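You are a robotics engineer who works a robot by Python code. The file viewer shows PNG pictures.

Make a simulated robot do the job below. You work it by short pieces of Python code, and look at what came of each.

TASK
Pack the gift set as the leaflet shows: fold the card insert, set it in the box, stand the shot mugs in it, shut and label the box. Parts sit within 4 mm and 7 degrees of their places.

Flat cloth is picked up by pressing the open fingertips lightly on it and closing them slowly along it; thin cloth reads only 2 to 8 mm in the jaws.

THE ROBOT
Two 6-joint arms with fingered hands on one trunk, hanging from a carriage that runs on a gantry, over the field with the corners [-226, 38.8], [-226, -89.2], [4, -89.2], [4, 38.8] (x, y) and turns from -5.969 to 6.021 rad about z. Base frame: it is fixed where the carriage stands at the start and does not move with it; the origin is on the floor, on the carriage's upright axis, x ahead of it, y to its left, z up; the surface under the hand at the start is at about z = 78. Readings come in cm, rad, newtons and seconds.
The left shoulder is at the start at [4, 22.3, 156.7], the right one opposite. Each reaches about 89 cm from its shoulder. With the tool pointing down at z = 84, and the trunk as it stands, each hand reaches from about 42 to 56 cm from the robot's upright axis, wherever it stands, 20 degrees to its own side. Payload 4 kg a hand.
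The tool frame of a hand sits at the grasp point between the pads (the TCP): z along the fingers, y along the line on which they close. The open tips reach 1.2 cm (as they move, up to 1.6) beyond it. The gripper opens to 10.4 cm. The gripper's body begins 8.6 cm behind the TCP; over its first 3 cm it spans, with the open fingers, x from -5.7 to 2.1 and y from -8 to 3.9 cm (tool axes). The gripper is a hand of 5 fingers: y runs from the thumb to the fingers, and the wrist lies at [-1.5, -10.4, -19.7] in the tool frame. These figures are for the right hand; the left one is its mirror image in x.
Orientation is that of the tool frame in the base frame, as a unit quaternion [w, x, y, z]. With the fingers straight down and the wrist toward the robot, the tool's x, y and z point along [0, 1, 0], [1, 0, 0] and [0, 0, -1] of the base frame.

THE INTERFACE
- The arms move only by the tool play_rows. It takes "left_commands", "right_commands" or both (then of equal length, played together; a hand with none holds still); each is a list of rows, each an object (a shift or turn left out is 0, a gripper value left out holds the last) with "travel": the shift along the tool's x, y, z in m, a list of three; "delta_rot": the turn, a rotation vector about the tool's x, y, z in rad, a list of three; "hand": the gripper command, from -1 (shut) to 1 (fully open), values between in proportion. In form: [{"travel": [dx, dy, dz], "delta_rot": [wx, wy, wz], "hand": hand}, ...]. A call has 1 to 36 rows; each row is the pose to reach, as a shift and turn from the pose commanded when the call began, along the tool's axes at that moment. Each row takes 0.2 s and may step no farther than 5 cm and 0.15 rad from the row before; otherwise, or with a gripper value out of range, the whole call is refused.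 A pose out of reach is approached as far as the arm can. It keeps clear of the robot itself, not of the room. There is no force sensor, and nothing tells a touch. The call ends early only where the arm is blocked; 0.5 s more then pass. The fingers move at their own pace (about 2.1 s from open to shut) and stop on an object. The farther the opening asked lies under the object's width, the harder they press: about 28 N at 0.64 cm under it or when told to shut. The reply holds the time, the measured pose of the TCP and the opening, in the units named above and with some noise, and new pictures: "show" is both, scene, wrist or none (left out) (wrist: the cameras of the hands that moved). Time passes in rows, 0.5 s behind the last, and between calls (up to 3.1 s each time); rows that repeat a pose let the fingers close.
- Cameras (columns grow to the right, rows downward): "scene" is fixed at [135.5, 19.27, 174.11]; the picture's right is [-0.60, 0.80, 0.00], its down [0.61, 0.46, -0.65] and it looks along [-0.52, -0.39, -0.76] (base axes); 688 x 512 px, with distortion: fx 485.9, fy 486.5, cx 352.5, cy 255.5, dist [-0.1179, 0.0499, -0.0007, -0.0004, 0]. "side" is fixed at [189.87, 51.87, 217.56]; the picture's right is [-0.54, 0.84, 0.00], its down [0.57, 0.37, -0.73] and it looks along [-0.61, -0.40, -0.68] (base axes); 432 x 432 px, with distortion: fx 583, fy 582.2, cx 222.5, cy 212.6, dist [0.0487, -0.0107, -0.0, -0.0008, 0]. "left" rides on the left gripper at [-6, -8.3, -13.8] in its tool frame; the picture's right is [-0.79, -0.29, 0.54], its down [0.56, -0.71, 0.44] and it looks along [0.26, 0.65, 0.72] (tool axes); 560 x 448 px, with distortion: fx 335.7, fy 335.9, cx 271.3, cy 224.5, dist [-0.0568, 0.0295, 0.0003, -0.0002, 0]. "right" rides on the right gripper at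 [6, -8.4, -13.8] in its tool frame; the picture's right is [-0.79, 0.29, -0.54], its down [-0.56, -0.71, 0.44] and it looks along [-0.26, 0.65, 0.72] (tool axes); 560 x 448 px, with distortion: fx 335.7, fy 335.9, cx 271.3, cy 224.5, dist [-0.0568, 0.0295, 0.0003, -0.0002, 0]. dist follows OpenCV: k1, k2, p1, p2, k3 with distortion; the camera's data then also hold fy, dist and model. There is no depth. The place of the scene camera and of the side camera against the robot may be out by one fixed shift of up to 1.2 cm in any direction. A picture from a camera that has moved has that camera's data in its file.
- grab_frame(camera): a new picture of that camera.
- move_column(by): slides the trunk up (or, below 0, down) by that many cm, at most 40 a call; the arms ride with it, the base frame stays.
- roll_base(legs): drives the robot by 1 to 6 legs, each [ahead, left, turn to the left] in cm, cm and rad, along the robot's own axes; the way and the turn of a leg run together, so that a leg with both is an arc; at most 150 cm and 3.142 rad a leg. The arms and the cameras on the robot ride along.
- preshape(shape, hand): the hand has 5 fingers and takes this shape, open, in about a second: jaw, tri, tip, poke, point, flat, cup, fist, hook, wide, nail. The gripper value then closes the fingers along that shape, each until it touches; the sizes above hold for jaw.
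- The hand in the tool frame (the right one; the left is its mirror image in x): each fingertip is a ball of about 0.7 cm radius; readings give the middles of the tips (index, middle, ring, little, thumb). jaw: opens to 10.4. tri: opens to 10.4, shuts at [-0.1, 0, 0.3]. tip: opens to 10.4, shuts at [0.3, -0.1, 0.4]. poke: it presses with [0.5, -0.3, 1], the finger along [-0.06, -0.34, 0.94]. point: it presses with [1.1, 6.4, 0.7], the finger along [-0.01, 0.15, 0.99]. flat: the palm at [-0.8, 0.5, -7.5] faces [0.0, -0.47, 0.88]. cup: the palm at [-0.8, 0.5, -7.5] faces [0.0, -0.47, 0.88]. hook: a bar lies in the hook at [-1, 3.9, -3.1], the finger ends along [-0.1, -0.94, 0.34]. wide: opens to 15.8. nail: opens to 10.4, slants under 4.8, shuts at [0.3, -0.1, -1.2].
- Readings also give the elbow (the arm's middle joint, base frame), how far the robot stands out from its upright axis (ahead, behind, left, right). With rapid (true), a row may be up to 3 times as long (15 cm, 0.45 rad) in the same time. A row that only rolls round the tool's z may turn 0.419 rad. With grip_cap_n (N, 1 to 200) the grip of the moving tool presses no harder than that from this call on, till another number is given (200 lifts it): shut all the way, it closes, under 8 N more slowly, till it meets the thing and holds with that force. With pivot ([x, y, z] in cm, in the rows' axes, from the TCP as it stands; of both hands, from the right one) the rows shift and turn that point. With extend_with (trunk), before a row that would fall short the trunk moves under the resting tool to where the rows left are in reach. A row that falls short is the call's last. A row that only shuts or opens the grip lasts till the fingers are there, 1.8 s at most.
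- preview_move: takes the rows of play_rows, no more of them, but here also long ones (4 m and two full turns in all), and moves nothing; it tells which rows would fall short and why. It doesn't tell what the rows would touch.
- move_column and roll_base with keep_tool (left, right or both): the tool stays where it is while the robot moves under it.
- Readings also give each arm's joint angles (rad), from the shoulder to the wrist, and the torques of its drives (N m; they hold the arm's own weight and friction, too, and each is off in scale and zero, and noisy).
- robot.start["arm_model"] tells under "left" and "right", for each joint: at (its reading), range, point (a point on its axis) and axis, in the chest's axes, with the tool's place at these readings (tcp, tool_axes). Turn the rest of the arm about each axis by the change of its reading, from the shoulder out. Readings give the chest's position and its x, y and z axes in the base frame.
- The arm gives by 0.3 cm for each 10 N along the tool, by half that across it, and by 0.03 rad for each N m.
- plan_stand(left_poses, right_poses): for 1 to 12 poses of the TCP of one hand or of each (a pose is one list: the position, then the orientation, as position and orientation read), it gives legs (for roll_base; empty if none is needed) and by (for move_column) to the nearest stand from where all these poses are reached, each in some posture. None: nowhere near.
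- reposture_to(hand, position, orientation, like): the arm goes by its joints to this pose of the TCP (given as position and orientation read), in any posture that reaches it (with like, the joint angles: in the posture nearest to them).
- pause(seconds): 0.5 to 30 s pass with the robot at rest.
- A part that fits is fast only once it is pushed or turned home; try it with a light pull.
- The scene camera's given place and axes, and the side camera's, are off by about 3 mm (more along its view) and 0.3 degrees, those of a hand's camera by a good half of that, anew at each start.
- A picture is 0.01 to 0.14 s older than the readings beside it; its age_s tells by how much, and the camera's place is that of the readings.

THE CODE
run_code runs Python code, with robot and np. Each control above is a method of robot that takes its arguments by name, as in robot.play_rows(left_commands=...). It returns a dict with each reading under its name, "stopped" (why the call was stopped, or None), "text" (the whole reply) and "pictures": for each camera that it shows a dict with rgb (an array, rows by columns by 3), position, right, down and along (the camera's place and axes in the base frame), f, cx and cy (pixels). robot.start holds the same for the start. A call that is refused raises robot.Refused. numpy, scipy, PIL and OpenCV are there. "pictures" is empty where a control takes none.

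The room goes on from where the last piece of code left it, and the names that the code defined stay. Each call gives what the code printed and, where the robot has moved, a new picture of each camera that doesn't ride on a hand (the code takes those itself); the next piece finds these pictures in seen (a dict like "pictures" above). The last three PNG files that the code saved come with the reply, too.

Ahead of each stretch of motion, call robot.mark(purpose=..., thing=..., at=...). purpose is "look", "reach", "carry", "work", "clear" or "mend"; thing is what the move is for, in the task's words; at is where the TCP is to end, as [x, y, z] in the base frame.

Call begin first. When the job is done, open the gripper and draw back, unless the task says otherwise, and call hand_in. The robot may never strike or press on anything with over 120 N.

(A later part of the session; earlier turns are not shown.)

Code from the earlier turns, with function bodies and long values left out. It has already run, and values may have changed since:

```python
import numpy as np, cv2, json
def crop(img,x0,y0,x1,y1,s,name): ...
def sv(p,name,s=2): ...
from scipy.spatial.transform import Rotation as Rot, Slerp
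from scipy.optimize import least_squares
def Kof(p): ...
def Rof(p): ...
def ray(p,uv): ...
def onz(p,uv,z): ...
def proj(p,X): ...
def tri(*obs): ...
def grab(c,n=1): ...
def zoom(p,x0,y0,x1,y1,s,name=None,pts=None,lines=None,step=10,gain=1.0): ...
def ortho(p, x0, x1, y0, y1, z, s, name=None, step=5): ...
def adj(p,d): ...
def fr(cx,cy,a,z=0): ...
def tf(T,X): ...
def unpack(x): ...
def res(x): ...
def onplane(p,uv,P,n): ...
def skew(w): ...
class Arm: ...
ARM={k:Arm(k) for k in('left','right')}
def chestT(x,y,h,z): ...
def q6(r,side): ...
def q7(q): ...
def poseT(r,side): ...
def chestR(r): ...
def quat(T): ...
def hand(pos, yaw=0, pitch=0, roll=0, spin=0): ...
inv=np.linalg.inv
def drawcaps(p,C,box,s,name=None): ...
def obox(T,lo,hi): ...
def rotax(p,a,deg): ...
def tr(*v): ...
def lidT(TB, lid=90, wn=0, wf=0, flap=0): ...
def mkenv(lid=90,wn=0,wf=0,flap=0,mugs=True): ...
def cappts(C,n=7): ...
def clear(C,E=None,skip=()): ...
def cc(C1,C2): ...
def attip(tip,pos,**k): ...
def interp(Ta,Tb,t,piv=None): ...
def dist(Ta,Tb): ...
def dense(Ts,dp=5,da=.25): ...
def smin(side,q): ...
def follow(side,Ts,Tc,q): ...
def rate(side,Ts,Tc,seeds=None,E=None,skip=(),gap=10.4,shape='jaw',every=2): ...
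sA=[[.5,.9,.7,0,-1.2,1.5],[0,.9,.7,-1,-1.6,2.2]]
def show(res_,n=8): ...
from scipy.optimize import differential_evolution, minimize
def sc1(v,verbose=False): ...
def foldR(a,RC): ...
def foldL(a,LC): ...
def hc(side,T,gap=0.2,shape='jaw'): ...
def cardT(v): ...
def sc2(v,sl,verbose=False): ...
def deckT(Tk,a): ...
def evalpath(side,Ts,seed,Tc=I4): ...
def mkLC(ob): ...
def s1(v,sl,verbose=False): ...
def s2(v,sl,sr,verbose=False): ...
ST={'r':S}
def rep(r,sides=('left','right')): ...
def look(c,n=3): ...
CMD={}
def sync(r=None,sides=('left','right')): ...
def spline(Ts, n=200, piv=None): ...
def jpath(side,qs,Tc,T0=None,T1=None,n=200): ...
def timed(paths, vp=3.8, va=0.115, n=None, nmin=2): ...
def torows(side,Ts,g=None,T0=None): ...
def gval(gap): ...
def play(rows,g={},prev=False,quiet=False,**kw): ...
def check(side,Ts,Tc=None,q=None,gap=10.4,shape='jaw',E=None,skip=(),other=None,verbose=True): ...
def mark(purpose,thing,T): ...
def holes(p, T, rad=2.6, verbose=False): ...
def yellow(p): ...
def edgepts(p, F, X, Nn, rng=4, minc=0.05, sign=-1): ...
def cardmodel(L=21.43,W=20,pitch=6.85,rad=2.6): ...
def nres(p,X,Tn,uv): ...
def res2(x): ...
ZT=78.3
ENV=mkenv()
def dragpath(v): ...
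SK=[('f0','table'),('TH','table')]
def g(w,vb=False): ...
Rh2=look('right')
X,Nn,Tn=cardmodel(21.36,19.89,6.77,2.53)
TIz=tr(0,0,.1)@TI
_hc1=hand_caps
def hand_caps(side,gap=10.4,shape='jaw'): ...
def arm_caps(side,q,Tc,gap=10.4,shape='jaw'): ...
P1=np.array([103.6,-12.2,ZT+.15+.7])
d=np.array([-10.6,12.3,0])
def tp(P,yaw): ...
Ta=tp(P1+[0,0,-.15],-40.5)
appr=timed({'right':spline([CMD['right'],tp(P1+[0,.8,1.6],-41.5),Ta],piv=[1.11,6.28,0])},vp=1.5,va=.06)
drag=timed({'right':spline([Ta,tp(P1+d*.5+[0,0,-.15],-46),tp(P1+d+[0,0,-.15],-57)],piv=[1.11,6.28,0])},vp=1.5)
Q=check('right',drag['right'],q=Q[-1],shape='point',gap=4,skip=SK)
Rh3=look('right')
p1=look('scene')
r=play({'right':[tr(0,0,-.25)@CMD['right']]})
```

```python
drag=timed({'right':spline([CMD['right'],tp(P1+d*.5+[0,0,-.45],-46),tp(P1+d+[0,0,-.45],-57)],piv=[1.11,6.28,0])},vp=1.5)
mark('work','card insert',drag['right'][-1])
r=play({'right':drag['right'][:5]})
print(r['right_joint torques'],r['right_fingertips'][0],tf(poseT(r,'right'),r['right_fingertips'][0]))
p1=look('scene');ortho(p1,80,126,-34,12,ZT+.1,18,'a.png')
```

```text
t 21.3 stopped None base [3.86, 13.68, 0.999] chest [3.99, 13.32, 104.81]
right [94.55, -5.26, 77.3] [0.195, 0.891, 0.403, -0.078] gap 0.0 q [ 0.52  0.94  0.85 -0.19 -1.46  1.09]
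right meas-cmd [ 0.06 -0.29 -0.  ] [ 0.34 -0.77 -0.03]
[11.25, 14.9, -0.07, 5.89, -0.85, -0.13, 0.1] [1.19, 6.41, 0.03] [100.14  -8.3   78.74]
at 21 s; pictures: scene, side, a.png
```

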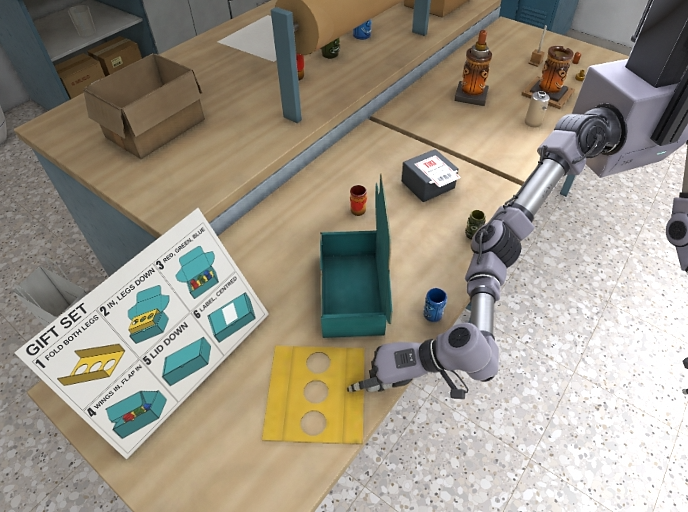

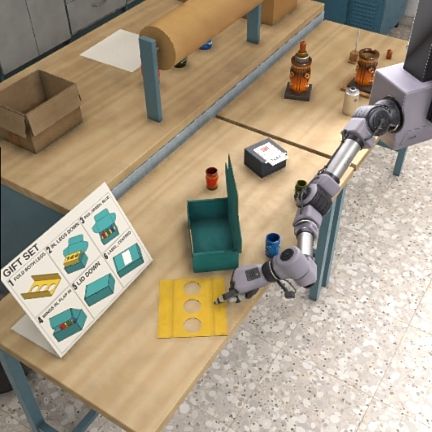

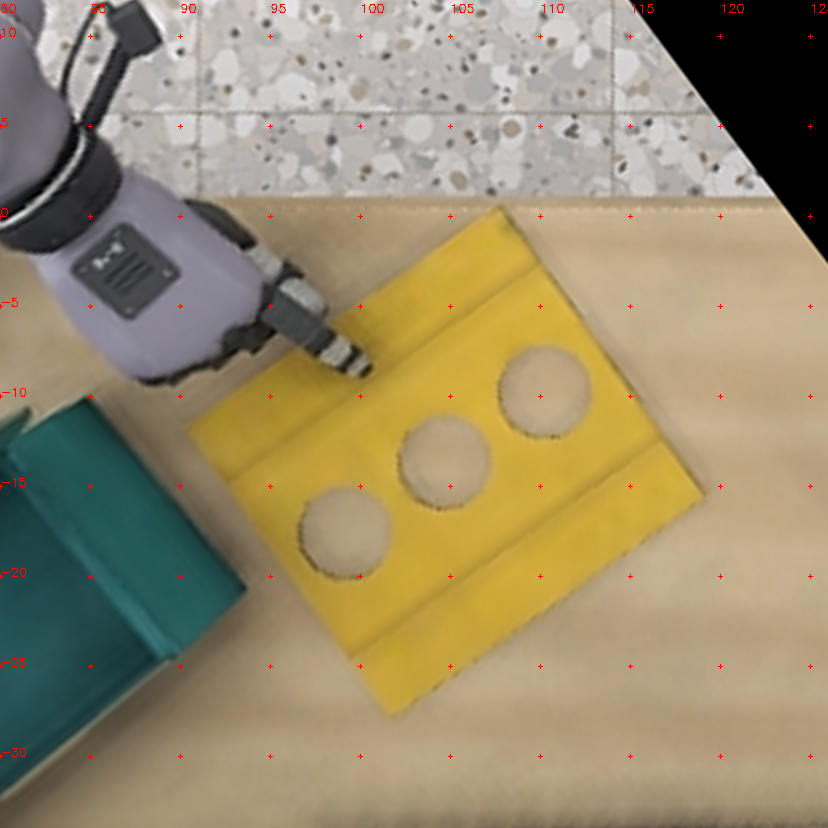

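```python
rest=drag['right'][5:];n=len(rest)
rest=[tr(0,.45*(i+1)/n,0)@T for i,T in enumerate(rest)]
r=play({'right':rest})
print(r['right_joint torques'],r['right_fingertips'][0],tf(poseT(r,'right'),r['right_fingertips'][0]))
p1=look('scene');ortho(p1,76,122,-26,20,78.2,18,'a.png')
```

```text
t 23.5 stopped None base [3.86, 13.68, 0.999] chest [3.97, 13.32, 104.81]
right [88.42, 4.69, 77.32] [0.184, 0.932, 0.295, -0.103] gap 0.0 q [ 0.69  0.73  0.87 -0.44 -1.79  1.22]
right meas-cmd [ 0.05 -0.01  0.02] [ 0.11 -0.54 -0.48]
[14.17, 10.79, -0.17, 6.73, -1.04, -0.17, 0.05] [1.19, 6.41, 0.03] [93.14  0.43 78.74]
at 23 s; pictures: scene, side, a.png
```

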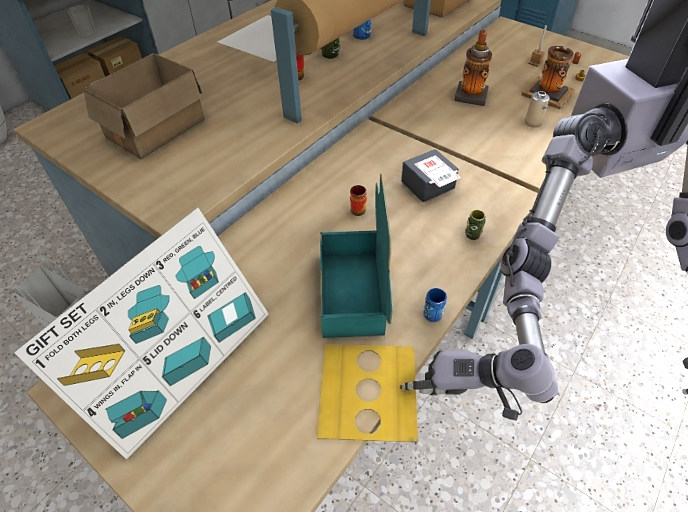

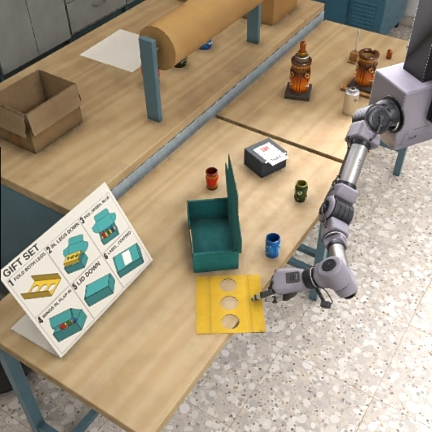

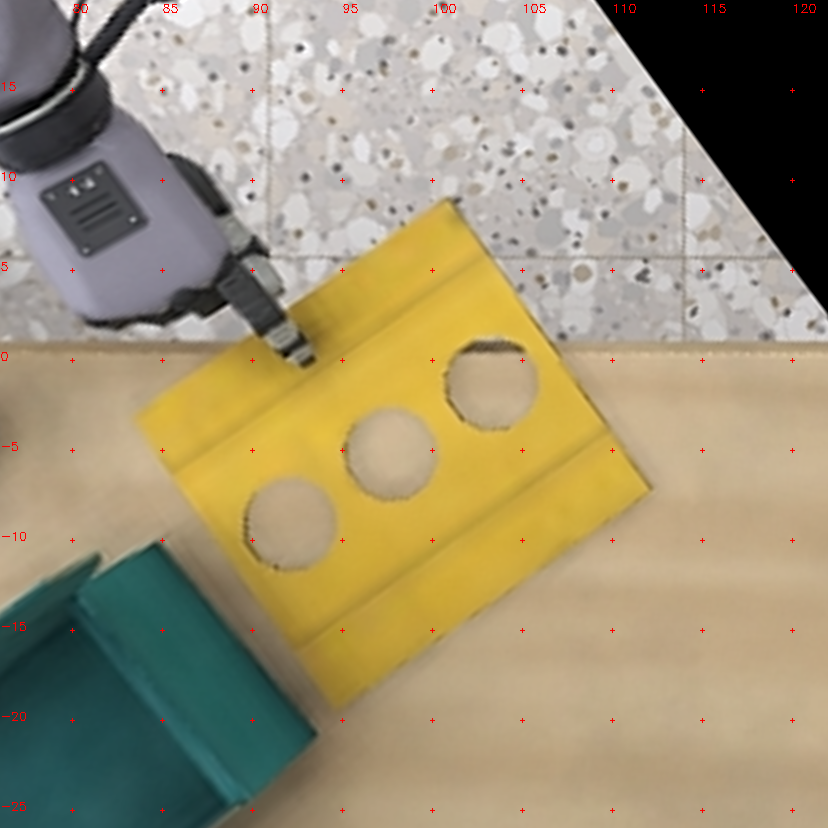

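```python
CL,CW,CP,CR,HW=21.36,19.89,6.77,2.53,5.87
def cardpts(aA=0,aB=0):
    X,Nn,Tn=cardmodel(CL,CW,CP,CR)
    for s,a in((1,aA),(-1,aB)):
        m=X[:,1]*s>HW;T=rotax([0,s*HW,0],[1,0,0],s*a);X[m]=tf(T,X[m]);Nn[m]=Nn[m]@T[:3,:3].T;Tn[m]=Tn[m]@T[:3,:3].T
    return X,Nn,Tn
def cardlines(T,aA=0,aB=0):
    L=CL/2;w=CW/2-HW;out=[[[-L,-HW,0],[L,-HW,0],[L,HW,0],[-L,HW,0],[-L,-HW,0]]]
    for s,a in((1,aA),(-1,aB)):
        y=s*(HW+w*np.cos(np.radians(a)));z=w*np.sin(np.radians(a));out.append([[-L,s*HW,0],[-L,y,z],[L,y,z],[L,s*HW,0]])
    for k in(-1,0,1):out.append([[k*CP+CR*np.cos(t),CR*np.sin(t),0] for t in np.linspace(0,2*np.pi,17)])
    return [tf(T,o) for o in out]
def dT(x): T=np.eye(4);T[:3,:3]=Rot.from_rotvec(x[3:6]).as_matrix();T[:3,3]=x[:3];return T
def fitcard(ps,T,aA=0,aB=0,sig=(1,1,1,.1,.1,.1,10,10),rngs=(6,4,2.5,2),minc=.06):
    x=np.r_[np.zeros(6),aA,aB];x0=x.copy();sig=np.array(sig,float)
    for rng in rngs:
        X,Nn,Tn=cardpts(*x[6:]);Tc_=T@dT(x);E=[]
        for p in ps:
            sc_=max(1,p['f']/np.linalg.norm(p['position']-T[:3,3])/6)
            E.append(edgepts(p,yellow(p),tf(Tc_,X),Nn@Tc_[:3,:3].T,rng=rng*min(sc_,2.5),minc=minc)+(sc_,))
        def rs(x):
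            X,Nn,Tn=cardpts(*x[6:]);Tc_=T@dT(x)
            return np.concatenate([nres(p,tf(Tc_,X),Tn@Tc_[:3,:3].T,uv)[ok]/(.7*s**.7) for p,(uv,ok,s) in zip(ps,E)]+[(x-x0)/sig])
        f=least_squares(rs,x,loss='cauchy',x_scale=[1,1,1,.1,.1,.1,5,5]);x=f.x
    print('fit n',[int(e[1].sum()) for e in E],'rms %.2f'%np.sqrt(np.mean(np.minimum(f.fun**2,9))),'d',x[:3],np.degrees(x[3:6]),'legs',x[6:])
    return T@dT(x),x[6],x[7]
p2=look('side')
TK,_,_=fitcard([p1,p2],fr(97.7,-5.2,np.radians(35),78.4),sig=(1,1,.01,.001,.001,.1,.1,.1));hk=np.degrees(np.arctan2(TK[1,0],TK[0,0]));print(TK[:3,3],hk)
pp=tf(TK,[2.2,8.6,0]);pp[2]=78.35;print(pp)
SKJ=[('f','table'),('th','table')]
for ob,pt in((15,82),(20,82),(20,76)):
  T3=hand(pp,yaw=hk-90+ob,pitch=pt);pathP=dense([T3@tr(0,0,-4),T3,tr(0,2,6)@T3]);res_=[]
  for h in(45,51,57.3,63):
    for y in(22,26,30,34,38):
        for m,s,c,Q in rate('right',pathP,chestT(3.95,y,np.radians(h),104.8),seeds=sA[1:],skip=SKJ,gap=4): res_.append((s,m,c,h,y,Q[0],Q[1]))
  print(ob,pt);show(res_,4)
```

```text
fit n [134, 131] rms 0.37 d [ 0.17 -0.03  0.  ] [-0.    0.03 -0.15] legs [-0. -0.]
[97.86 -5.12 78.4 ] 34.85029343499229
[94.75  3.19 78.35]
15 82
3.9 0.51 (1.9, 'elbow', 'table') 57.3 30.0 [-0.1   0.91  0.83 -1.15 -1.42  2.28] [ 0.06  0.9   0.54 -1.29 -1.29  2.42]
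3.8 0.48 (1.8, 'elbow', 'table') 63.0 30.0 [-0.36  1.    0.89 -0.9  -1.53  2.35] [-0.18  0.97  0.61 -1.04 -1.36  2.46]
3.5 0.41 (2.6, 'elbow', 'table') 51.0 30.0 [ 0.14  0.8   0.75 -1.4  -1.32  2.25] [ 0.31  0.81  0.44 -1.56 -1.23  2.43]
3.4 0.45 (3.2, 'elbow', 'table') 57.3 34.0 [-0.2   0.96  0.81 -1.08 -1.41  2.36] [ 0.01  0.94  0.49 -1.26 -1.25  2.51]
20 82
3.6 0.44 (1.7, 'elbow', 'table') 51.0 34.0 [-0.04  0.89  0.8  -1.32 -1.28  2.38] [ 0.17  0.88  0.48 -1.51 -1.16  2.56]
3.0 0.34 (2.7, 'elbow', 'table') 45.0 34.0 [ 0.18  0.79  0.73 -1.55 -1.18  2.37] [ 0.4   0.79  0.38 -1.77 -1.12  2.59]
3.0 0.31 (3.3, 'elbow', 'table') 57.3 38.0 [-0.4   1.03  0.82 -0.99 -1.37  2.53] [-0.12  0.99  0.45 -1.25 -1.18  2.69]
2.9 0.33 (3.1, 'elbow', 'table') 51.0 38.0 [-0.11  0.94  0.76 -1.27 -1.26  2.46] [ 0.15  0.92  0.39 -1.53 -1.13  2.67]
20 76
4.1 0.49 (2.1, 'elbow', 'table') 51.0 38.0 [-0.22  1.    0.92 -1.06 -1.24  2.36] [ 0.    0.96  0.6  -1.29 -1.08  2.51]
3.9 0.49 (2.9, 'elbow', 'table') 45.0 38.0 [ 0.05  0.88  0.84 -1.32 -1.12  2.3 ] [ 0.26  0.87  0.52 -1.55 -1.01  2.5 ]
4.4 0.55 (1.8, 'elbow', 'table') 45.0 34.0 [ 0.12  0.82  0.87 -1.37 -1.14  2.22] [ 0.29  0.81  0.58 -1.55 -1.04  2.41]
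3.3 0.54 (1.6, 'elbow', 'table') 57.3 34.0 [-0.45  1.08  1.03 -0.84 -1.41  2.38] [-0.24  1.02  0.74 -1.02 -1.22  2.46]
at 23 s; pictures: none, as the robot has not moved
```

```python
def roll_to(x,y,h=None,**kw):
    C=chestR(ST['r']);h0=np.arctan2(C[1,0],C[0,0]);d=tf(inv(C),[x,y,0])[:2];legs=[]
    if np.linalg.norm(d)>.3:legs.append([float(d[0]),float(d[1]),0.])
    if h is not None:legs.append([0.,0.,float(np.radians(h)-h0)])
    r=rep(robot.roll_base(legs=legs,**kw));sync();return r
T3=hand(pp,yaw=hk-90+15,pitch=82);T3a=T3@tr(0,0,-3.2)
mark('reach','card insert',T3)
play({'right':[tr(0,.2,.7)@CMD['right'],tr(0,.6,2)@CMD['right']]},quiet=True)
r=roll_to(3.85,31)
r=robot.preshape(shape='jaw',hand='right');ST['r']=r
Tc=chestR(r);qa,e=ARM['right'].ik(inv(Tc)@T3@tr(0,0,-7),[-.1,.9,.83,-1.15,-1.42,2.28]);qb,e2=ARM['right'].ik(inv(Tc)@T3a,qa);print(qa,e,qb,e2)
ENV['card']=obox(TK,[-10.7,-10,-.2],[10.7,10,0])
rows=timed({'right':jpath('right',[q6(r,'right'),qa,qb],Tc,CMD['right'],T3a)},va=.1)
check('right',rows['right'],gap=6);
p1=look('scene');ortho(p1,76,122,-26,20,78.2,14,'a.png')
```

```text
t 26.4 stopped None base [3.71, 31.26, 1.004] chest [3.82, 30.93, 104.83]
left [38.23, 82.69, 49.83] [-0.001, 0.282, 0.96, 0.0] gap 10.37 q [ 0.54 -0.28  0.86  2.75  0.79 -2.89]
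right [88.23, 22.45, 79.26] [0.182, 0.932, 0.296, -0.103] gap 9.62 q [ 0.72  0.73  0.88 -0.46 -1.82  1.19]
[-0.2   0.92  0.98 -1.09 -1.51  2.22] 0.002227559715494832 [-0.09  0.92  0.76 -1.16 -1.39  2.32] 0.017578268454437194
right n 19 ikerr 0.00 margin 0.18 smin 5.1 maxstep 0.15 clear (1.8, 'elbow', 'table', 15) other None qend [-0.09  0.92  0.76 -1.16 -1.39  2.32]
at 28 s; pictures: scene, side, a.png
```

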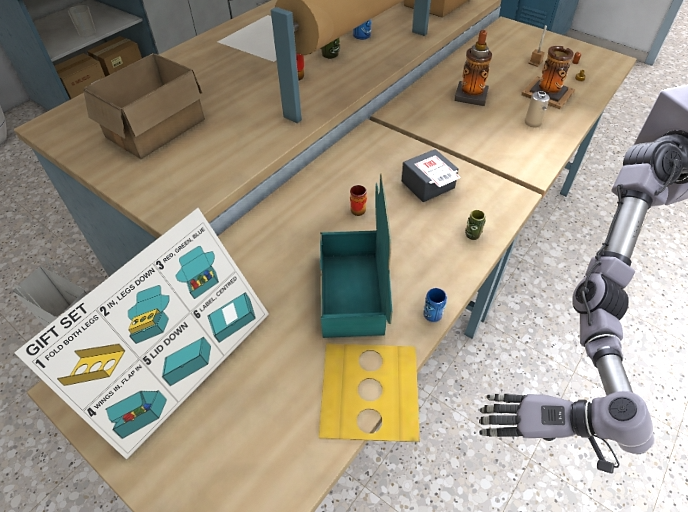

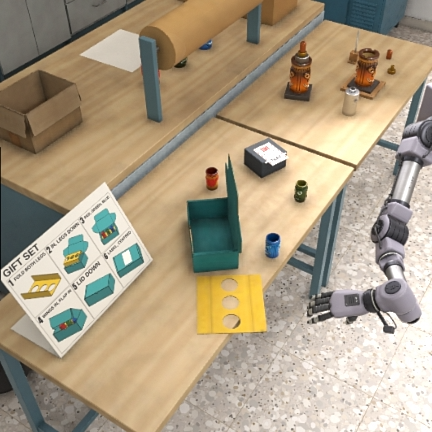

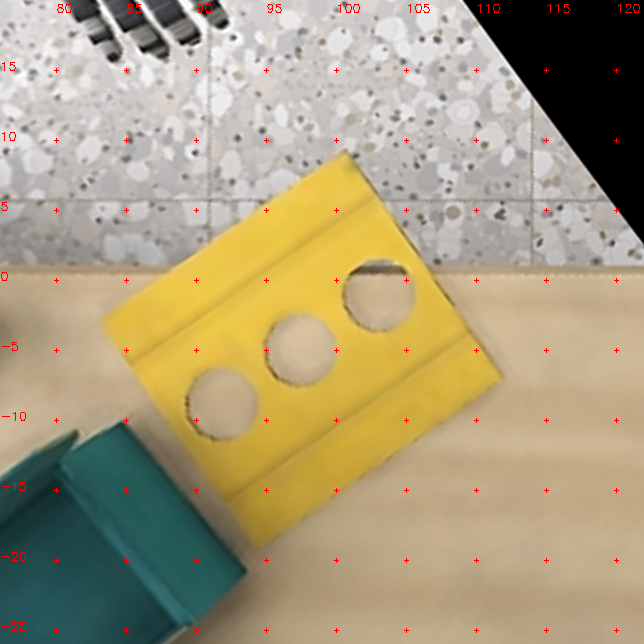

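```python
n=len(rows['right']);r=play(rows,g={'right':list(np.linspace(1,gval(3.5),n))})
print(r['right_fingertips'])
Rh4=look('right');p1=look('scene');p2=look('side')
TK,_,_=fitcard([p1,p2],TK,sig=(1,1,.01,.001,.001,.1,.1,.1));print(TK[:3,3])
zoom(Rh4,0,0,560,448,2,'a.png',lines=cardlines(TK),pts=tf(poseT(r,'right'),r['right_fingertips']),step=40)
drawcaps(p1,arm_caps('right',q6(r,'right'),chestR(r),3.5),(340,230,640,500),3.4,'b.png')
```

```text
t 32.2 stopped None base [3.71, 31.28, 1.004] chest [3.75, 30.95, 104.73]
right [92.49, 5.35, 78.76] [0.594, 0.685, 0.319, 0.277] gap 3.6 q [-0.07  0.91  0.75 -1.18 -1.38  2.33]
right meas-cmd [ 0.16  0.12 -0.04] [0.1  0.08 0.12]
[[0.83, 2.38, 0.43], [-1.02, 2.69, 0.37], [-2.8, 2.47, 0.0], [-4.84, 2.61, -1.23], [0.03, -2.38, 0.19]]
fit n [136, 130] rms 0.41 d [-0.07  0.33  0.  ] [-0.    0.04 -0.1 ] legs [-0.  0.]
[97.61 -4.89 78.4 ]
at 32 s; pictures: scene, side, a.png, b.png
```

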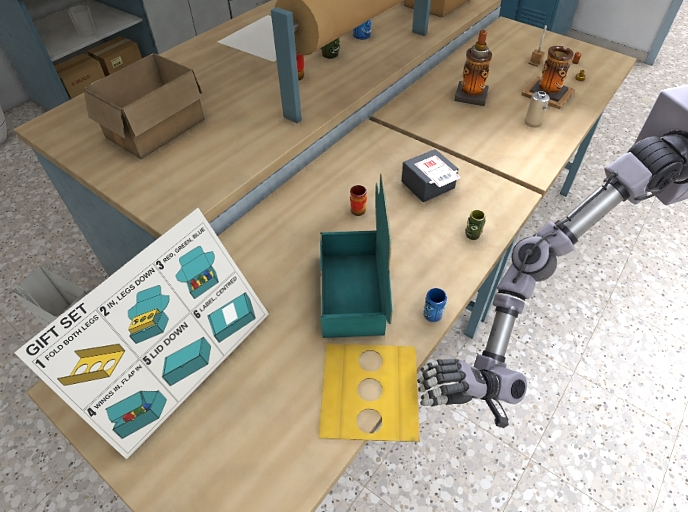

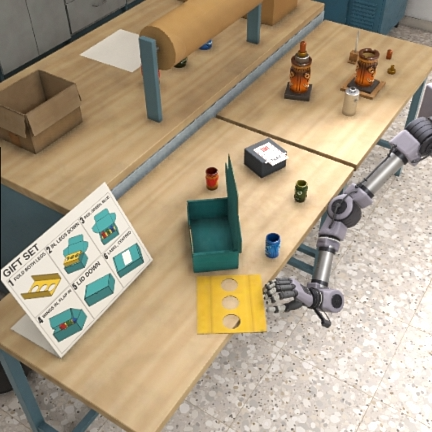

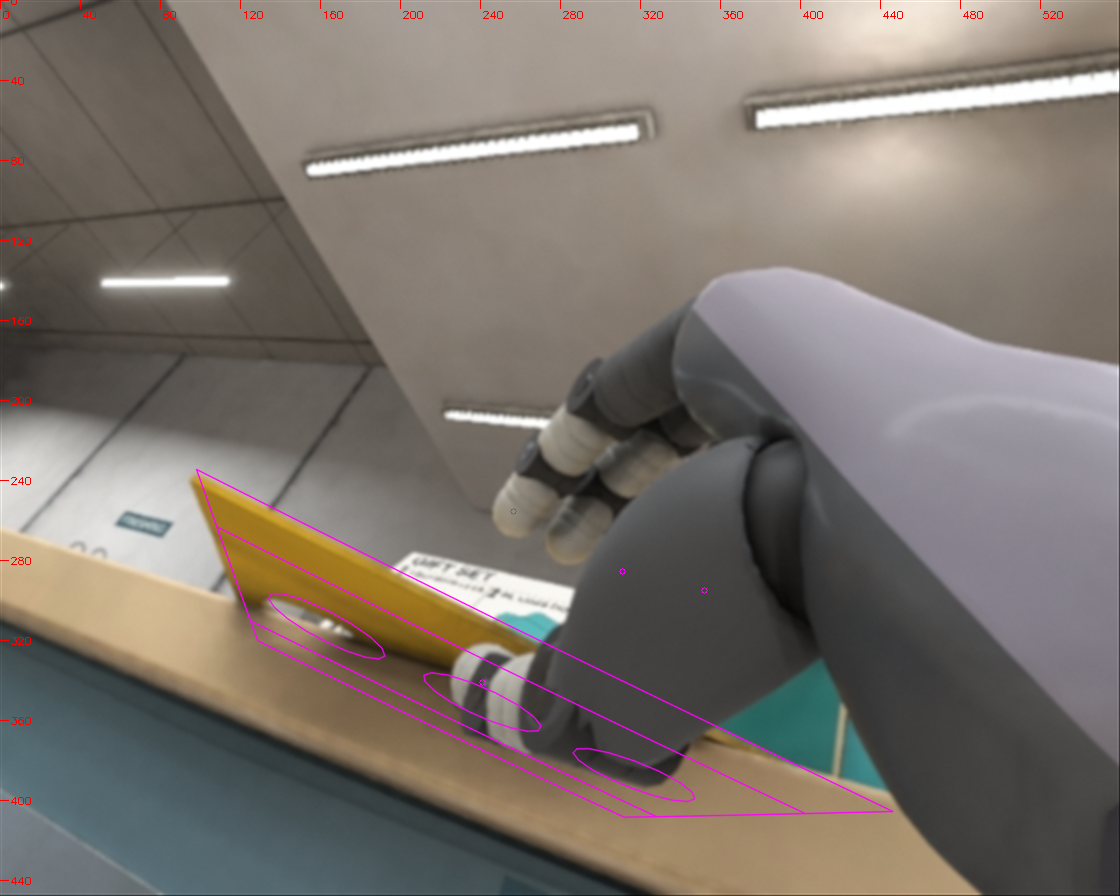

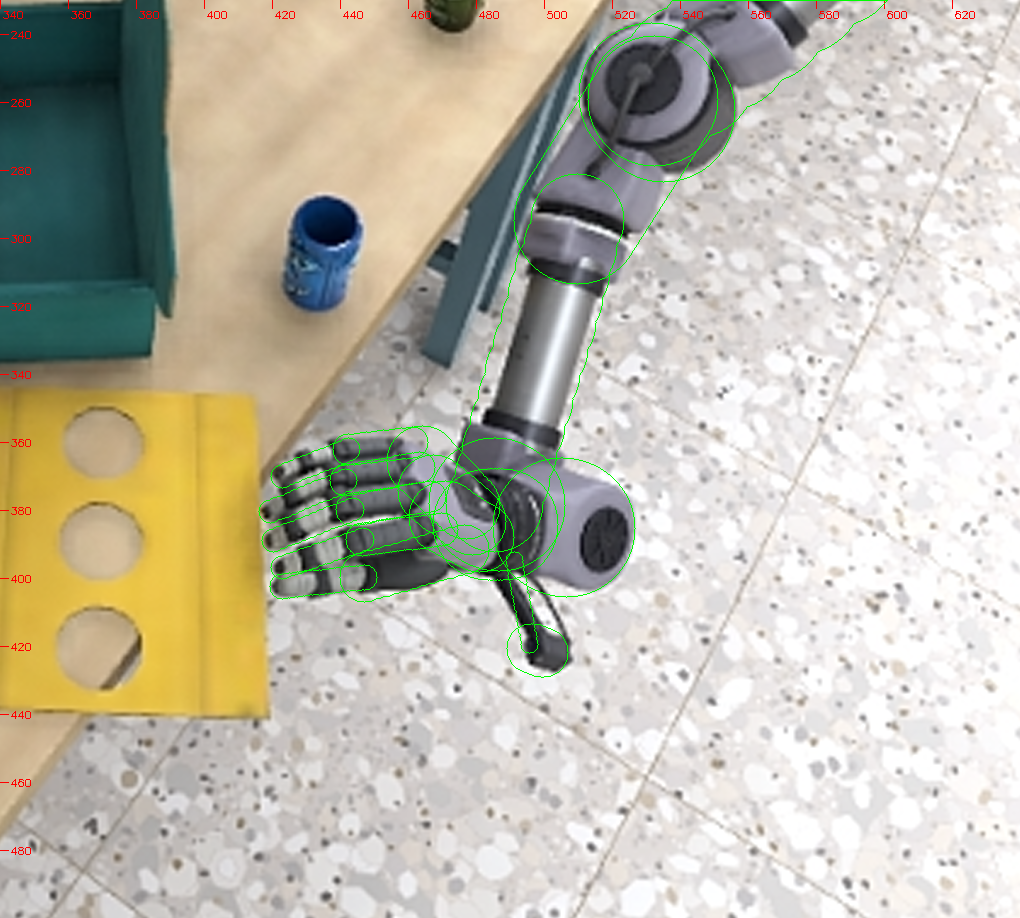

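```python
ZT=78.1
pp=tf(TK,[2.0,8.55,0]);pp[2]=78.25;print(pp)
T3=hand(pp,yaw=hk-90+15,pitch=82)
rows=timed({'right':spline([CMD['right'],T3])},vp=1.2);n=len(rows['right'])
check('right',rows['right'],gap=3,skip=[('f','table')])
r=play({'right':rows['right']+[T3]},g={'right':list(np.linspace(gval(3.2),gval(2),n))+[-1]})
print(r['right_fingertips'])
Rh5=look('right');p1=look('scene');p2=look('side')
zoom(Rh5,0,100,560,448,2,'a.png',lines=cardlines(tr(0,0,-.2)@TK),pts=tf(poseT(r,'right'),r['right_fingertips']),step=40)
zoom(p1,310,330,520,460,5,'b.png',lines=cardlines(TK))
```

```text
[94.38  3.27 78.25]
right n 4 ikerr 0.02 margin 0.51 smin 3.9 maxstep 0.08 clear (1.2, 'f0', 'card', 3) other None qend [ 0.04  0.91  0.55 -1.27 -1.29  2.44]
t 34.6 stopped None base [3.71, 31.28, 1.004] chest [3.78, 30.93, 104.73]
right [94.44, 3.26, 78.3] [0.595, 0.684, 0.318, 0.276] gap 0.01 q [ 0.04  0.91  0.54 -1.28 -1.29  2.44]
right meas-cmd [ 0.06 -0.01  0.05] [-0.05  0.02 -0.02]
[[0.59, 0.52, 0.39], [-1.02, 0.59, 0.27], [-2.62, 0.55, 0.11], [-4.45, 0.32, -1.15], [-0.04, -0.82, 0.29]]
at 35 s; pictures: scene, side, a.png, b.png
```

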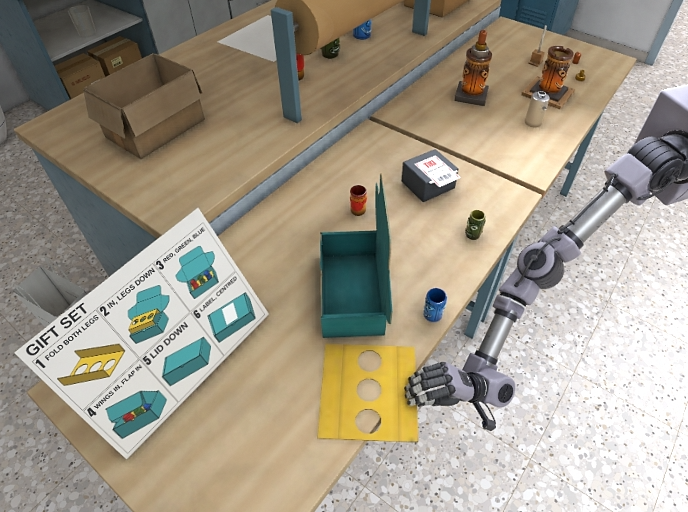

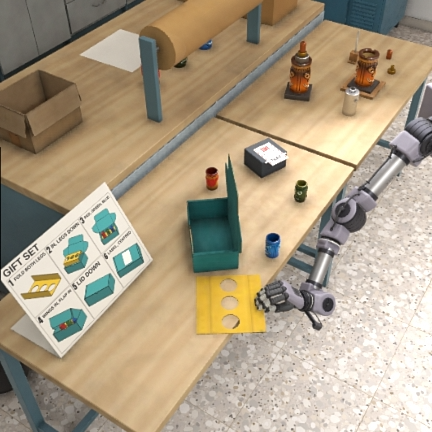

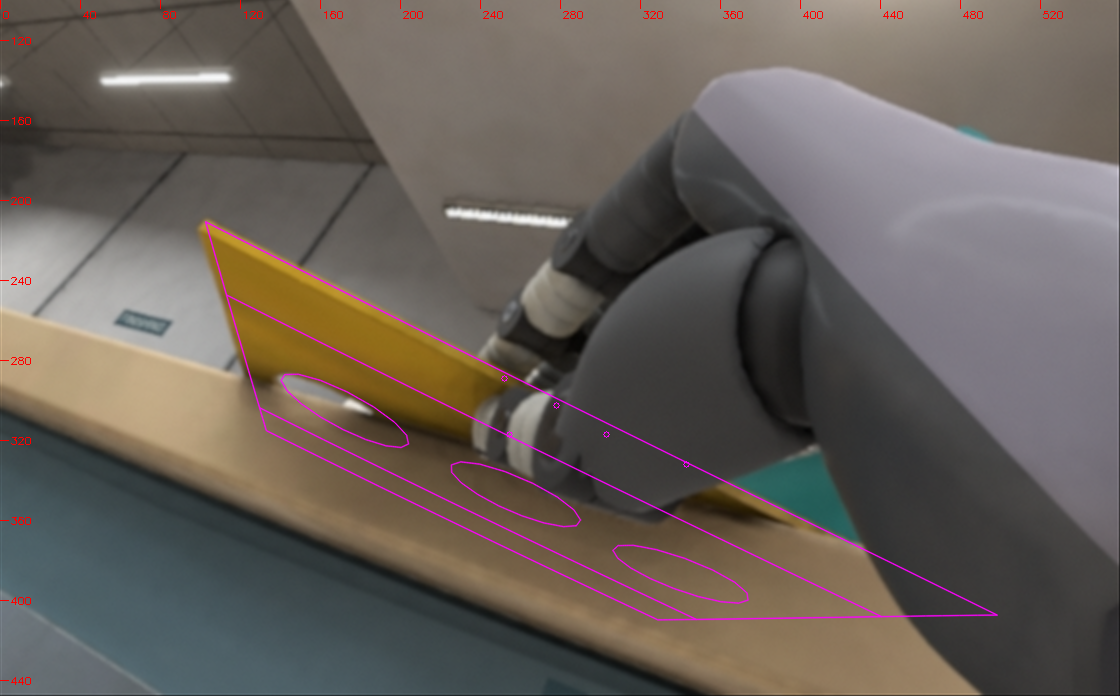

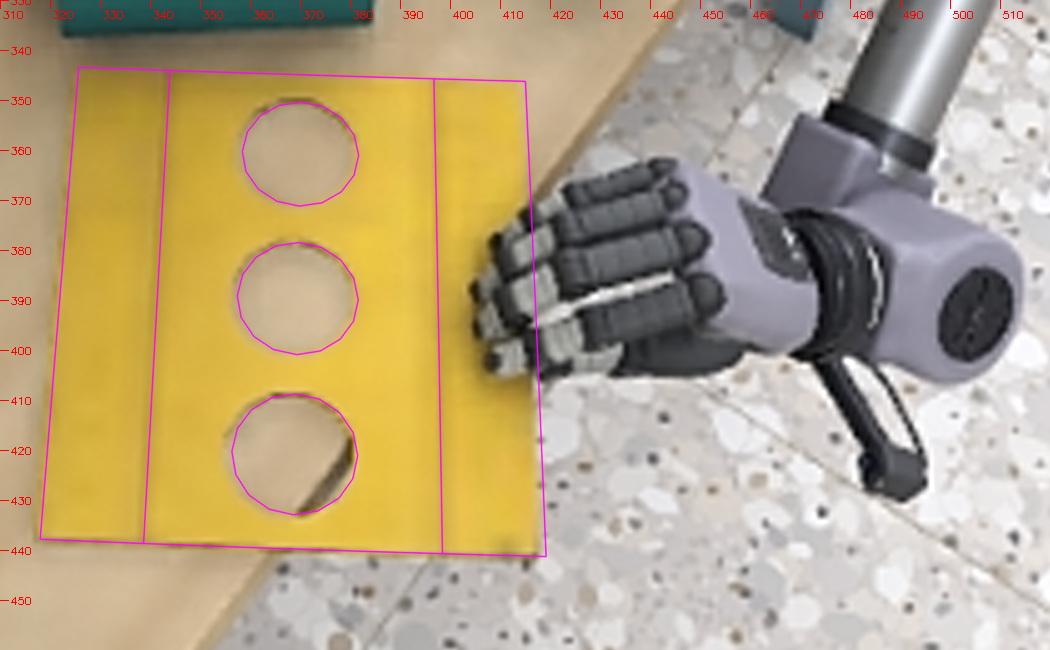

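```python
TB=fr(79.8,-23.25,0.692,ZT);ENV=mkenv();ENV['green']=obox(tr(44.7,-8.7,ZT),[-2.1,-2.1,0],[2.1,2.1,7.4])
hb=np.degrees(.692)
Tpl=TB@hand([0,0,4.3],roll=9)
print(tf(inv(TB)@Tpl,[6.4,-9.3,-14.8]))
pathI=dense([tr(0,0,14)@TB@hand([-3,-4,4.3],roll=9),tr(0,0,8)@Tpl,Tpl]);res_=[]
for h in(10,25,40,55):
  for y in(-45,-37,-30,-22,-14):
    for z in(115,122,130,138):
      for m,s,c,Q in rate('right',pathI,chestT(3.9,y,np.radians(h),z),seeds=[[.9,.3,.8,0,-1,0],[.9,.3,.8,2.6,1,-2.6],[.9,.3,.8,-2.6,1,2.6]],gap=8.5,shape='tip',skip=[('cam',''),('f',''),('th','')]): res_.append((s,m,c,h,y,z,Q[0],Q[-1]))
for r_ in sorted(res_,key=lambda r:-min(r[0]/7,r[1]/.4,r[2][0]/2.5))[:14]:print(*r_)
```

```text
[-9.3   4.01 19.92]
6.4 0.42 (3.4, 'palm', 'front') 25 -14 122 [ 0.82  0.7   0.95 -2.17  1.42  2.58] [ 0.72  0.54  0.76 -2.21  1.14  2.43]
7.5 0.34 (3.4, 'palm', 'front') 25 -14 115 [ 0.95  0.71  0.98 -2.21  1.55  2.63] [ 0.75  0.58  0.92 -2.24  1.29  2.56]
6.4 0.33 (3.4, 'palm', 'front') 25 -22 122 [ 0.87  0.55  0.99 -2.33  1.42  2.67] [ 0.78  0.4   0.75 -2.37  1.11  2.53]
5.2 0.4 (3.4, 'palm', 'front') 40 -14 130 [ 0.18  1.12  1.06 -1.59  1.02  2.6 ] [ 0.32  0.8   0.77 -1.79  0.89  2.37]
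5.0 0.6 (1.8, 'wristA', 'flap') 25 -14 130 [ 0.69  0.53  1.22  0.81 -1.41 -0.35] [ 0.71  0.35  0.82  0.73 -1.08 -0.56]
7.6 0.27 (3.4, 'palm', 'front') 25 -22 115 [ 0.99  0.56  1.02 -2.35  1.55  2.73] [ 0.82  0.44  0.91 -2.4   1.27  2.65]
4.7 0.4 (1.7, 'wristA', 'flap') 10 -14 115 [ 1.2   0.15  0.89  0.53 -1.6  -0.44] [ 1.04  0.06  0.75  0.49 -1.31 -0.52]
5.3 0.26 (3.4, 'palm', 'front') 25 -30 122 [ 0.93  0.4   0.96 -2.48  1.4   2.74] [ 0.88  0.27  0.63 -2.51  1.03  2.58]
4.6 0.6 (1.6, 'wristA', 'flap') 25 -22 130 [ 0.75  0.35  1.21  0.64 -1.41 -0.29] [ 0.79  0.21  0.74  0.58 -1.01 -0.49]
6.0 0.24 (3.4, 'palm', 'front') 40 -22 130 [ 0.37  0.96  1.12 -1.89  1.11  2.76] [ 0.43  0.68  0.8  -2.01  0.89  2.51]
4.5 0.78 (1.5, 'wristA', 'flap') 40 -22 138 [ 0.29  0.75  1.37  0.96 -1.09 -0.12] [ 0.5   0.48  0.81  0.85 -0.84 -0.47]
4.2 0.8 (1.9, 'wristA', 'flap') 40 -14 138 [ 0.14  0.96  1.35  1.22 -0.98 -0.21] [ 0.41  0.62  0.83  1.06 -0.85 -0.58]
7.0 0.22 (3.4, 'palm', 'front') 25 -30 115 [ 1.04  0.4   0.99 -2.5   1.52  2.79] [ 0.9   0.29  0.82 -2.55  1.22  2.7 ]
3.8 0.25 (3.4, 'palm', 'front') 40 -14 122 [ 0.22  1.25  1.14 -1.55  1.11  2.71] [ 0.28  0.93  1.   -1.79  0.99  2.6 ]
at 35 s; pictures: none, as the robot has not moved
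```

```python
KR=inv(CMD['right'])@tr(0,0,-.2)@TK     # card in the right hand
def cardcaps(T,aA=0,aB=0):
    C=[]
    for ln in cardlines(T,aA,aB)[:3]:
        C+=[(a,b,.1,'card') for a,b in zip(ln[:-1],ln[1:])]
    return C
Ta=tr(0,1,3)@hand(pp,yaw=hk-75,pitch=88);Tb=hand(pp+[-3,13,6],yaw=hk-75+12,pitch=93)
rows=timed({'right':spline([CMD['right'],Ta,Tb])},vp=2.5,va=.07)
check('right',rows['right'],gap=.2,skip=[('f','table')])
print([clear(cardcaps(T@KR),None,[('card','table')])[0] for T in rows['right']])
mark('carry','card insert',Tb)
r=play(rows)
print(r['right_fingertips'])
Rh6=look('right');p1=look('scene');p2=look('side')
Tg=poseT(r,'right')@KR
zoom(Rh6,0,100,560,448,2,'a.png',lines=cardlines(Tg),step=40)
zoom(p1,360,330,600,511,4.5,'b.png',lines=cardlines(Tg))
```

```text
right n 9 ikerr 0.01 margin 0.50 smin 3.8 maxstep 0.07 clear (1.5, 'th', 'table', 0) other None qend [-0.05  0.9   0.92 -1.43 -1.42  2.3 ]
[(1.5, 'card', 'wallF'), (1.7, 'card', 'wallF'), (3.0, 'card', 'wallF'), (4.4, 'card', 'wingF0'), (4.6, 'card', 'wingF0'), (5.1, 'card', 'wingF1'), (5.8, 'card', 'wingF1'), (6.7, 'card', 'wingF1'), (7.1, 'card', 'wingF1')]
t 36.9 stopped None base [3.71, 31.28, 1.004] chest [3.77, 30.95, 104.73]
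right [91.48, 16.43, 84.2] [0.621, 0.591, 0.355, 0.373] gap 0.01 q [-0.05  0.9   0.92 -1.43 -1.42  2.3 ]
right meas-cmd [ 0.1   0.16 -0.05] [0.08 0.15 0.13]
[[0.61, 0.54, 0.44], [-1.02, 0.49, 0.32], [-2.59, 0.29, -0.05], [-4.25, 0.09, -1.18], [0.01, -0.56, 0.2]]
at 37 s; pictures: scene, side, a.png, b.png
```

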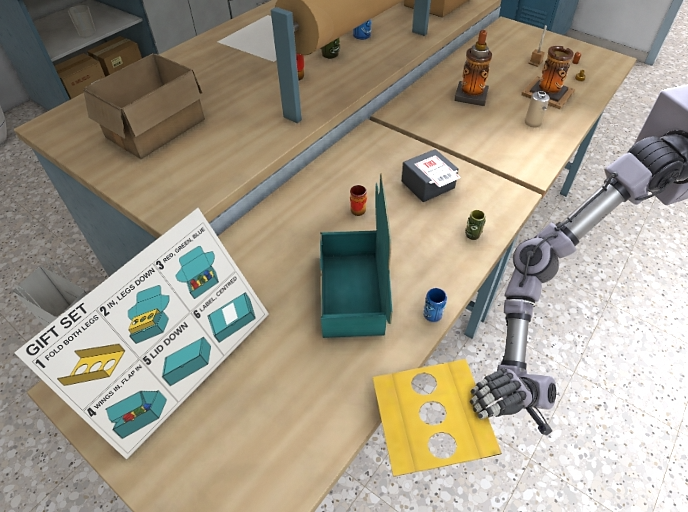

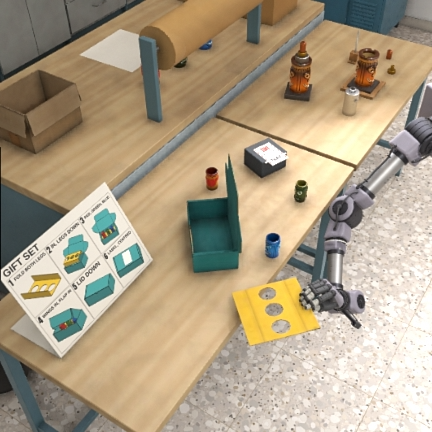

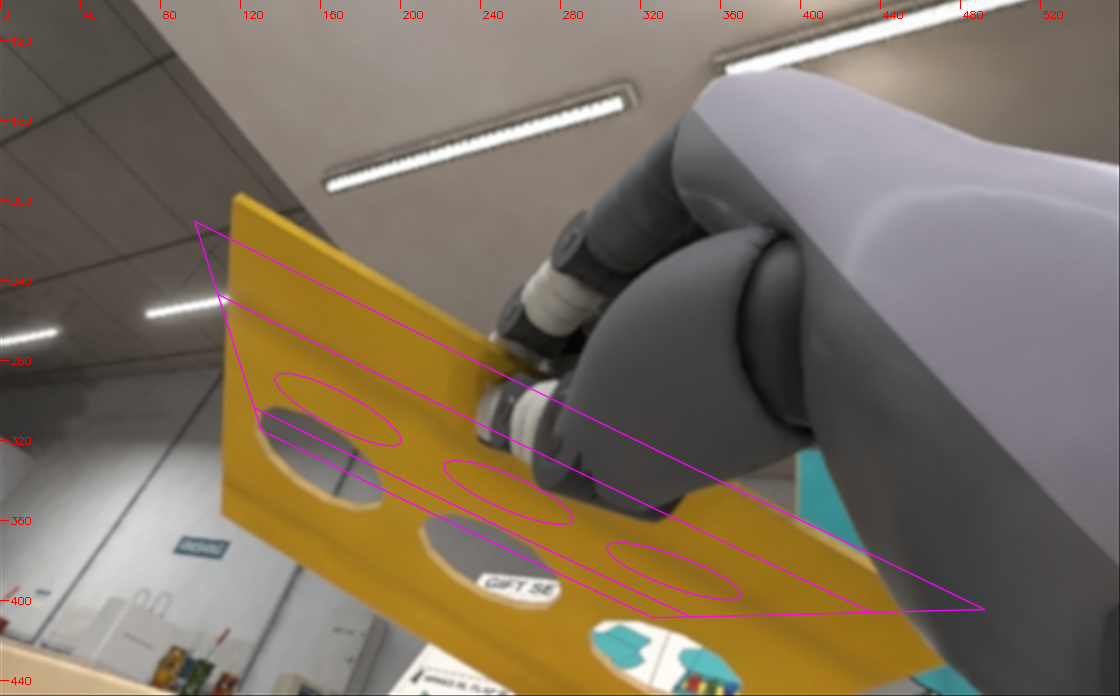

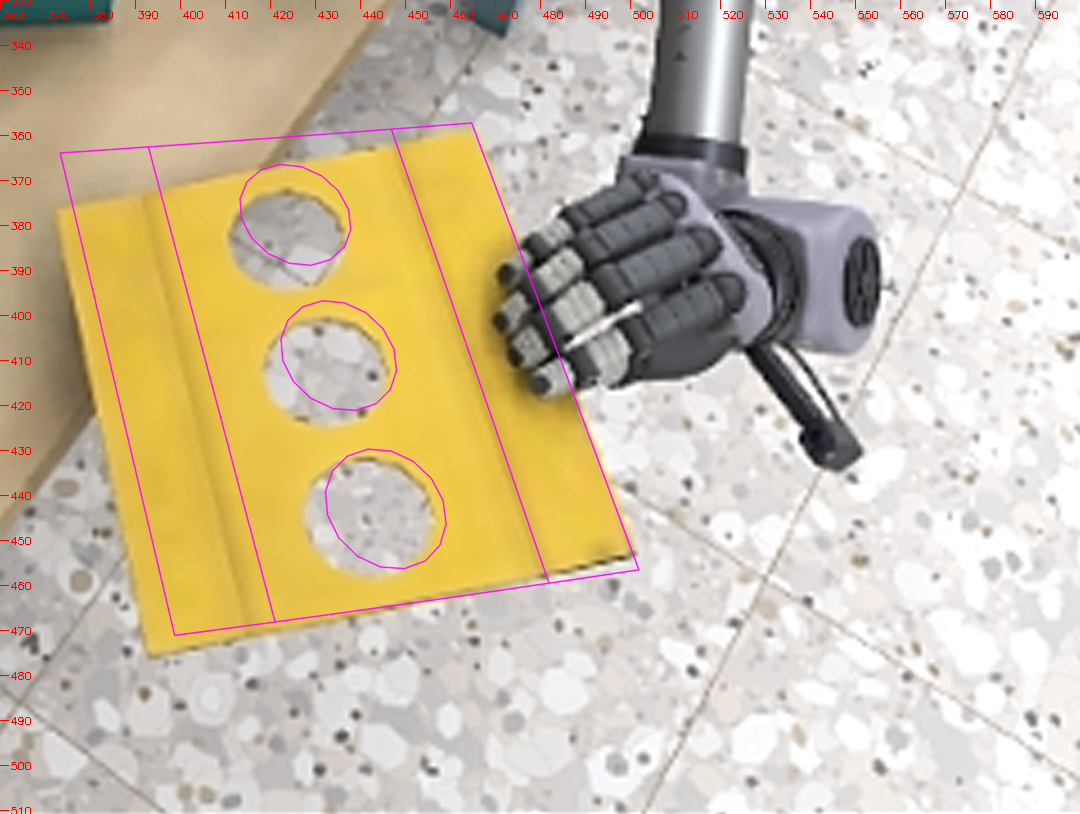

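```python
def fitpts(obs,T,aA=0,aB=0,sig=(3,3,3,.5,.5,.5,20,20)):
    # obs: (picture, name, uv); names: ('c',su,sv) crease end, ('e',su,sv) leg corner, ('h',k) hole
    w=CW/2-HW
    def pt(n,aA,aB):
        if n[0]=='h':return [n[1]*CP,0,0]
        if n[0]=='c':return [n[1]*CL/2,n[2]*HW,0]
        a=np.radians(aA if n[2]>0 else aB);return [n[1]*CL/2,n[2]*(HW+w*np.cos(a)),w*np.sin(a)]
    x0=np.r_[np.zeros(6),aA,aB]
    f=least_squares(lambda x:np.concatenate([(proj(p,tf(T@dT(x),pt(n,*x[6:])))-uv) for p,n,uv in obs]+[(x-x0)/np.array(sig)]),x0,loss='soft_l1')
    print('pts res',f.fun[:-8].round(1),'legs',f.x[6:]);return T@dT(f.x),f.x[6],f.x[7]
T_,a_,b_=fitpts([(p1,('e',-1,-1),(372.3,377)),(p1,('e',1,-1),(392.5,476)),(p1,('e',1,1),(501.5,453)),(p1,('e',-1,1),(464.5,359)),(Rh6,('e',1,1),(120,198)),(Rh6,('e',1,-1),(111,357)),(Rh6,('h',1),(160,329)),(Rh6,('h',0),(245,381))],Tg)
TKn,aA,aB=fitcard([p1,p2,Rh6],T_,a_,b_,rngs=(3,2,2))
KR=inv(poseT(r,'right'))@TKn;print(KR)
leg=KR@rotax([0,HW,0],[1,0,0],aA);print('leg normal in tool',leg[:3,2],'tcp in leg frame',inv(leg)[:3,3])
zoom(Rh6,0,100,560,448,2,'a.png',lines=cardlines(TKn,aA,aB),step=40)
```

```text
pts res [-0.2  0.5  0.4  0.1 -0.2  0.1  0.6 -0.2 -0.  -0.   0.1 -0.1  0.6  0.6 -0.4 -0.3] legs [ 2.22 -1.28]
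fit n [131, 118, 99] rms 0.73 d [-0.05 -0.03 -0.03] [ 1.14  0.63 -0.09] legs [2.44 3.12]
[[ 0.95  0.27 -0.17 -4.43]
 [ 0.13  0.15  0.98 -1.4 ]
 [ 0.29 -0.95  0.1   7.72]
 [ 0.    0.    0.    1.  ]]
leg normal in tool [-0.18  0.97  0.14] tcp in leg frame [ 2.15  8.74 -0.29]
at 37 s; pictures: a.png
```

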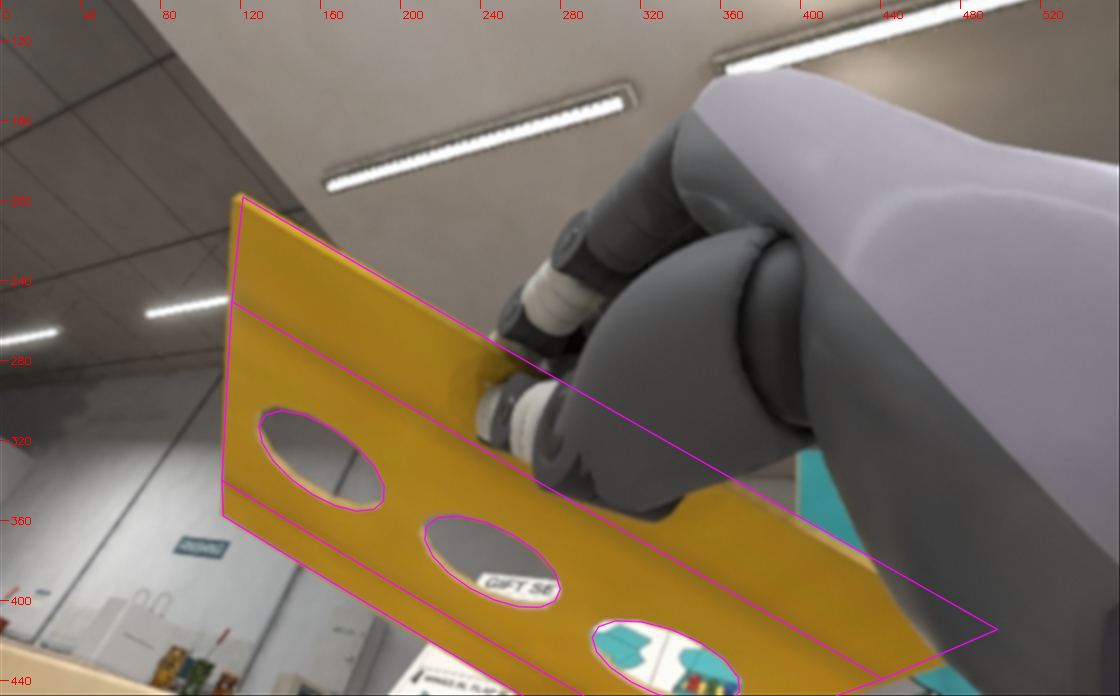

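```python
KR=KR@rotax([0,HW,0],[1,0,0],2);RC=inv(KR)
def mkLC(ob=0): return hand([9.75,-2.4,-.05],yaw=180+ob,pitch=90,spin=180)
def s1(v,verbose=False):
    Tk=cardT(v);LC=mkLC(0);sh=v[6]
    aa=np.linspace(0,140,6)
    a=evalpath('right',[Tk@foldR(x*sh,RC) for x in aa[[0,5]]],[0,-.1,1.1,-.7,1.4,.2])
    b=evalpath('left',[Tk@LC@tr(0,0,-4)]+[deckT(Tk,x*(1-sh))@LC for x in aa],[.5,0,1.2,1.2,-1.45,1.45])
    if verbose:print(a,b,sep='\n')
    return -min(a[0],b[0])+.002*(abs(v[4])+abs(v[5]))
f=differential_evolution(s1,[(45,62),(-16,0),(-42,-28),(-100,-65),(-10,22),(-25,15),(0,.3)],popsize=5,maxiter=40,seed=2,polish=False,tol=1e-3)
print(f.x,f.fun);s1(f.x,True);V1=f.x
```

```text
[ 45.62  -9.62 -37.82 -86.62  21.78 -11.57   0.  ] -1.0081185385988591
(np.float64(1.0748202503547104), array([[-0.24, -0.08,  1.17, -0.74,  1.56, -0.14],
       [-0.24, -0.08,  1.17, -0.74,  1.56, -0.14]]), np.float64(0.3224460751064131), np.float64(8.351080057269597))
(np.float64(1.0796871785054036), array([[ 0.11,  0.03,  1.53,  1.33, -1.41,  1.5 ],
       [ 0.11, -0.07,  1.58,  1.23, -1.42,  1.54],
       [-0.07, -0.08,  1.8 ,  1.27, -1.17,  1.17],
       [-0.22, -0.07,  1.89,  1.54, -0.94,  0.6 ],
       [-0.29, -0.02,  1.79,  2.07, -0.92, -0.23],
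       [-0.25, -0.03,  1.51,  2.44, -1.23, -0.96],
       [-0.09, -0.06,  1.14,  2.53, -1.67, -1.52]]), np.float64(0.32607655020593856), np.float64(6.478123071032422))
at 37 s; pictures: none, as the robot has not moved
```

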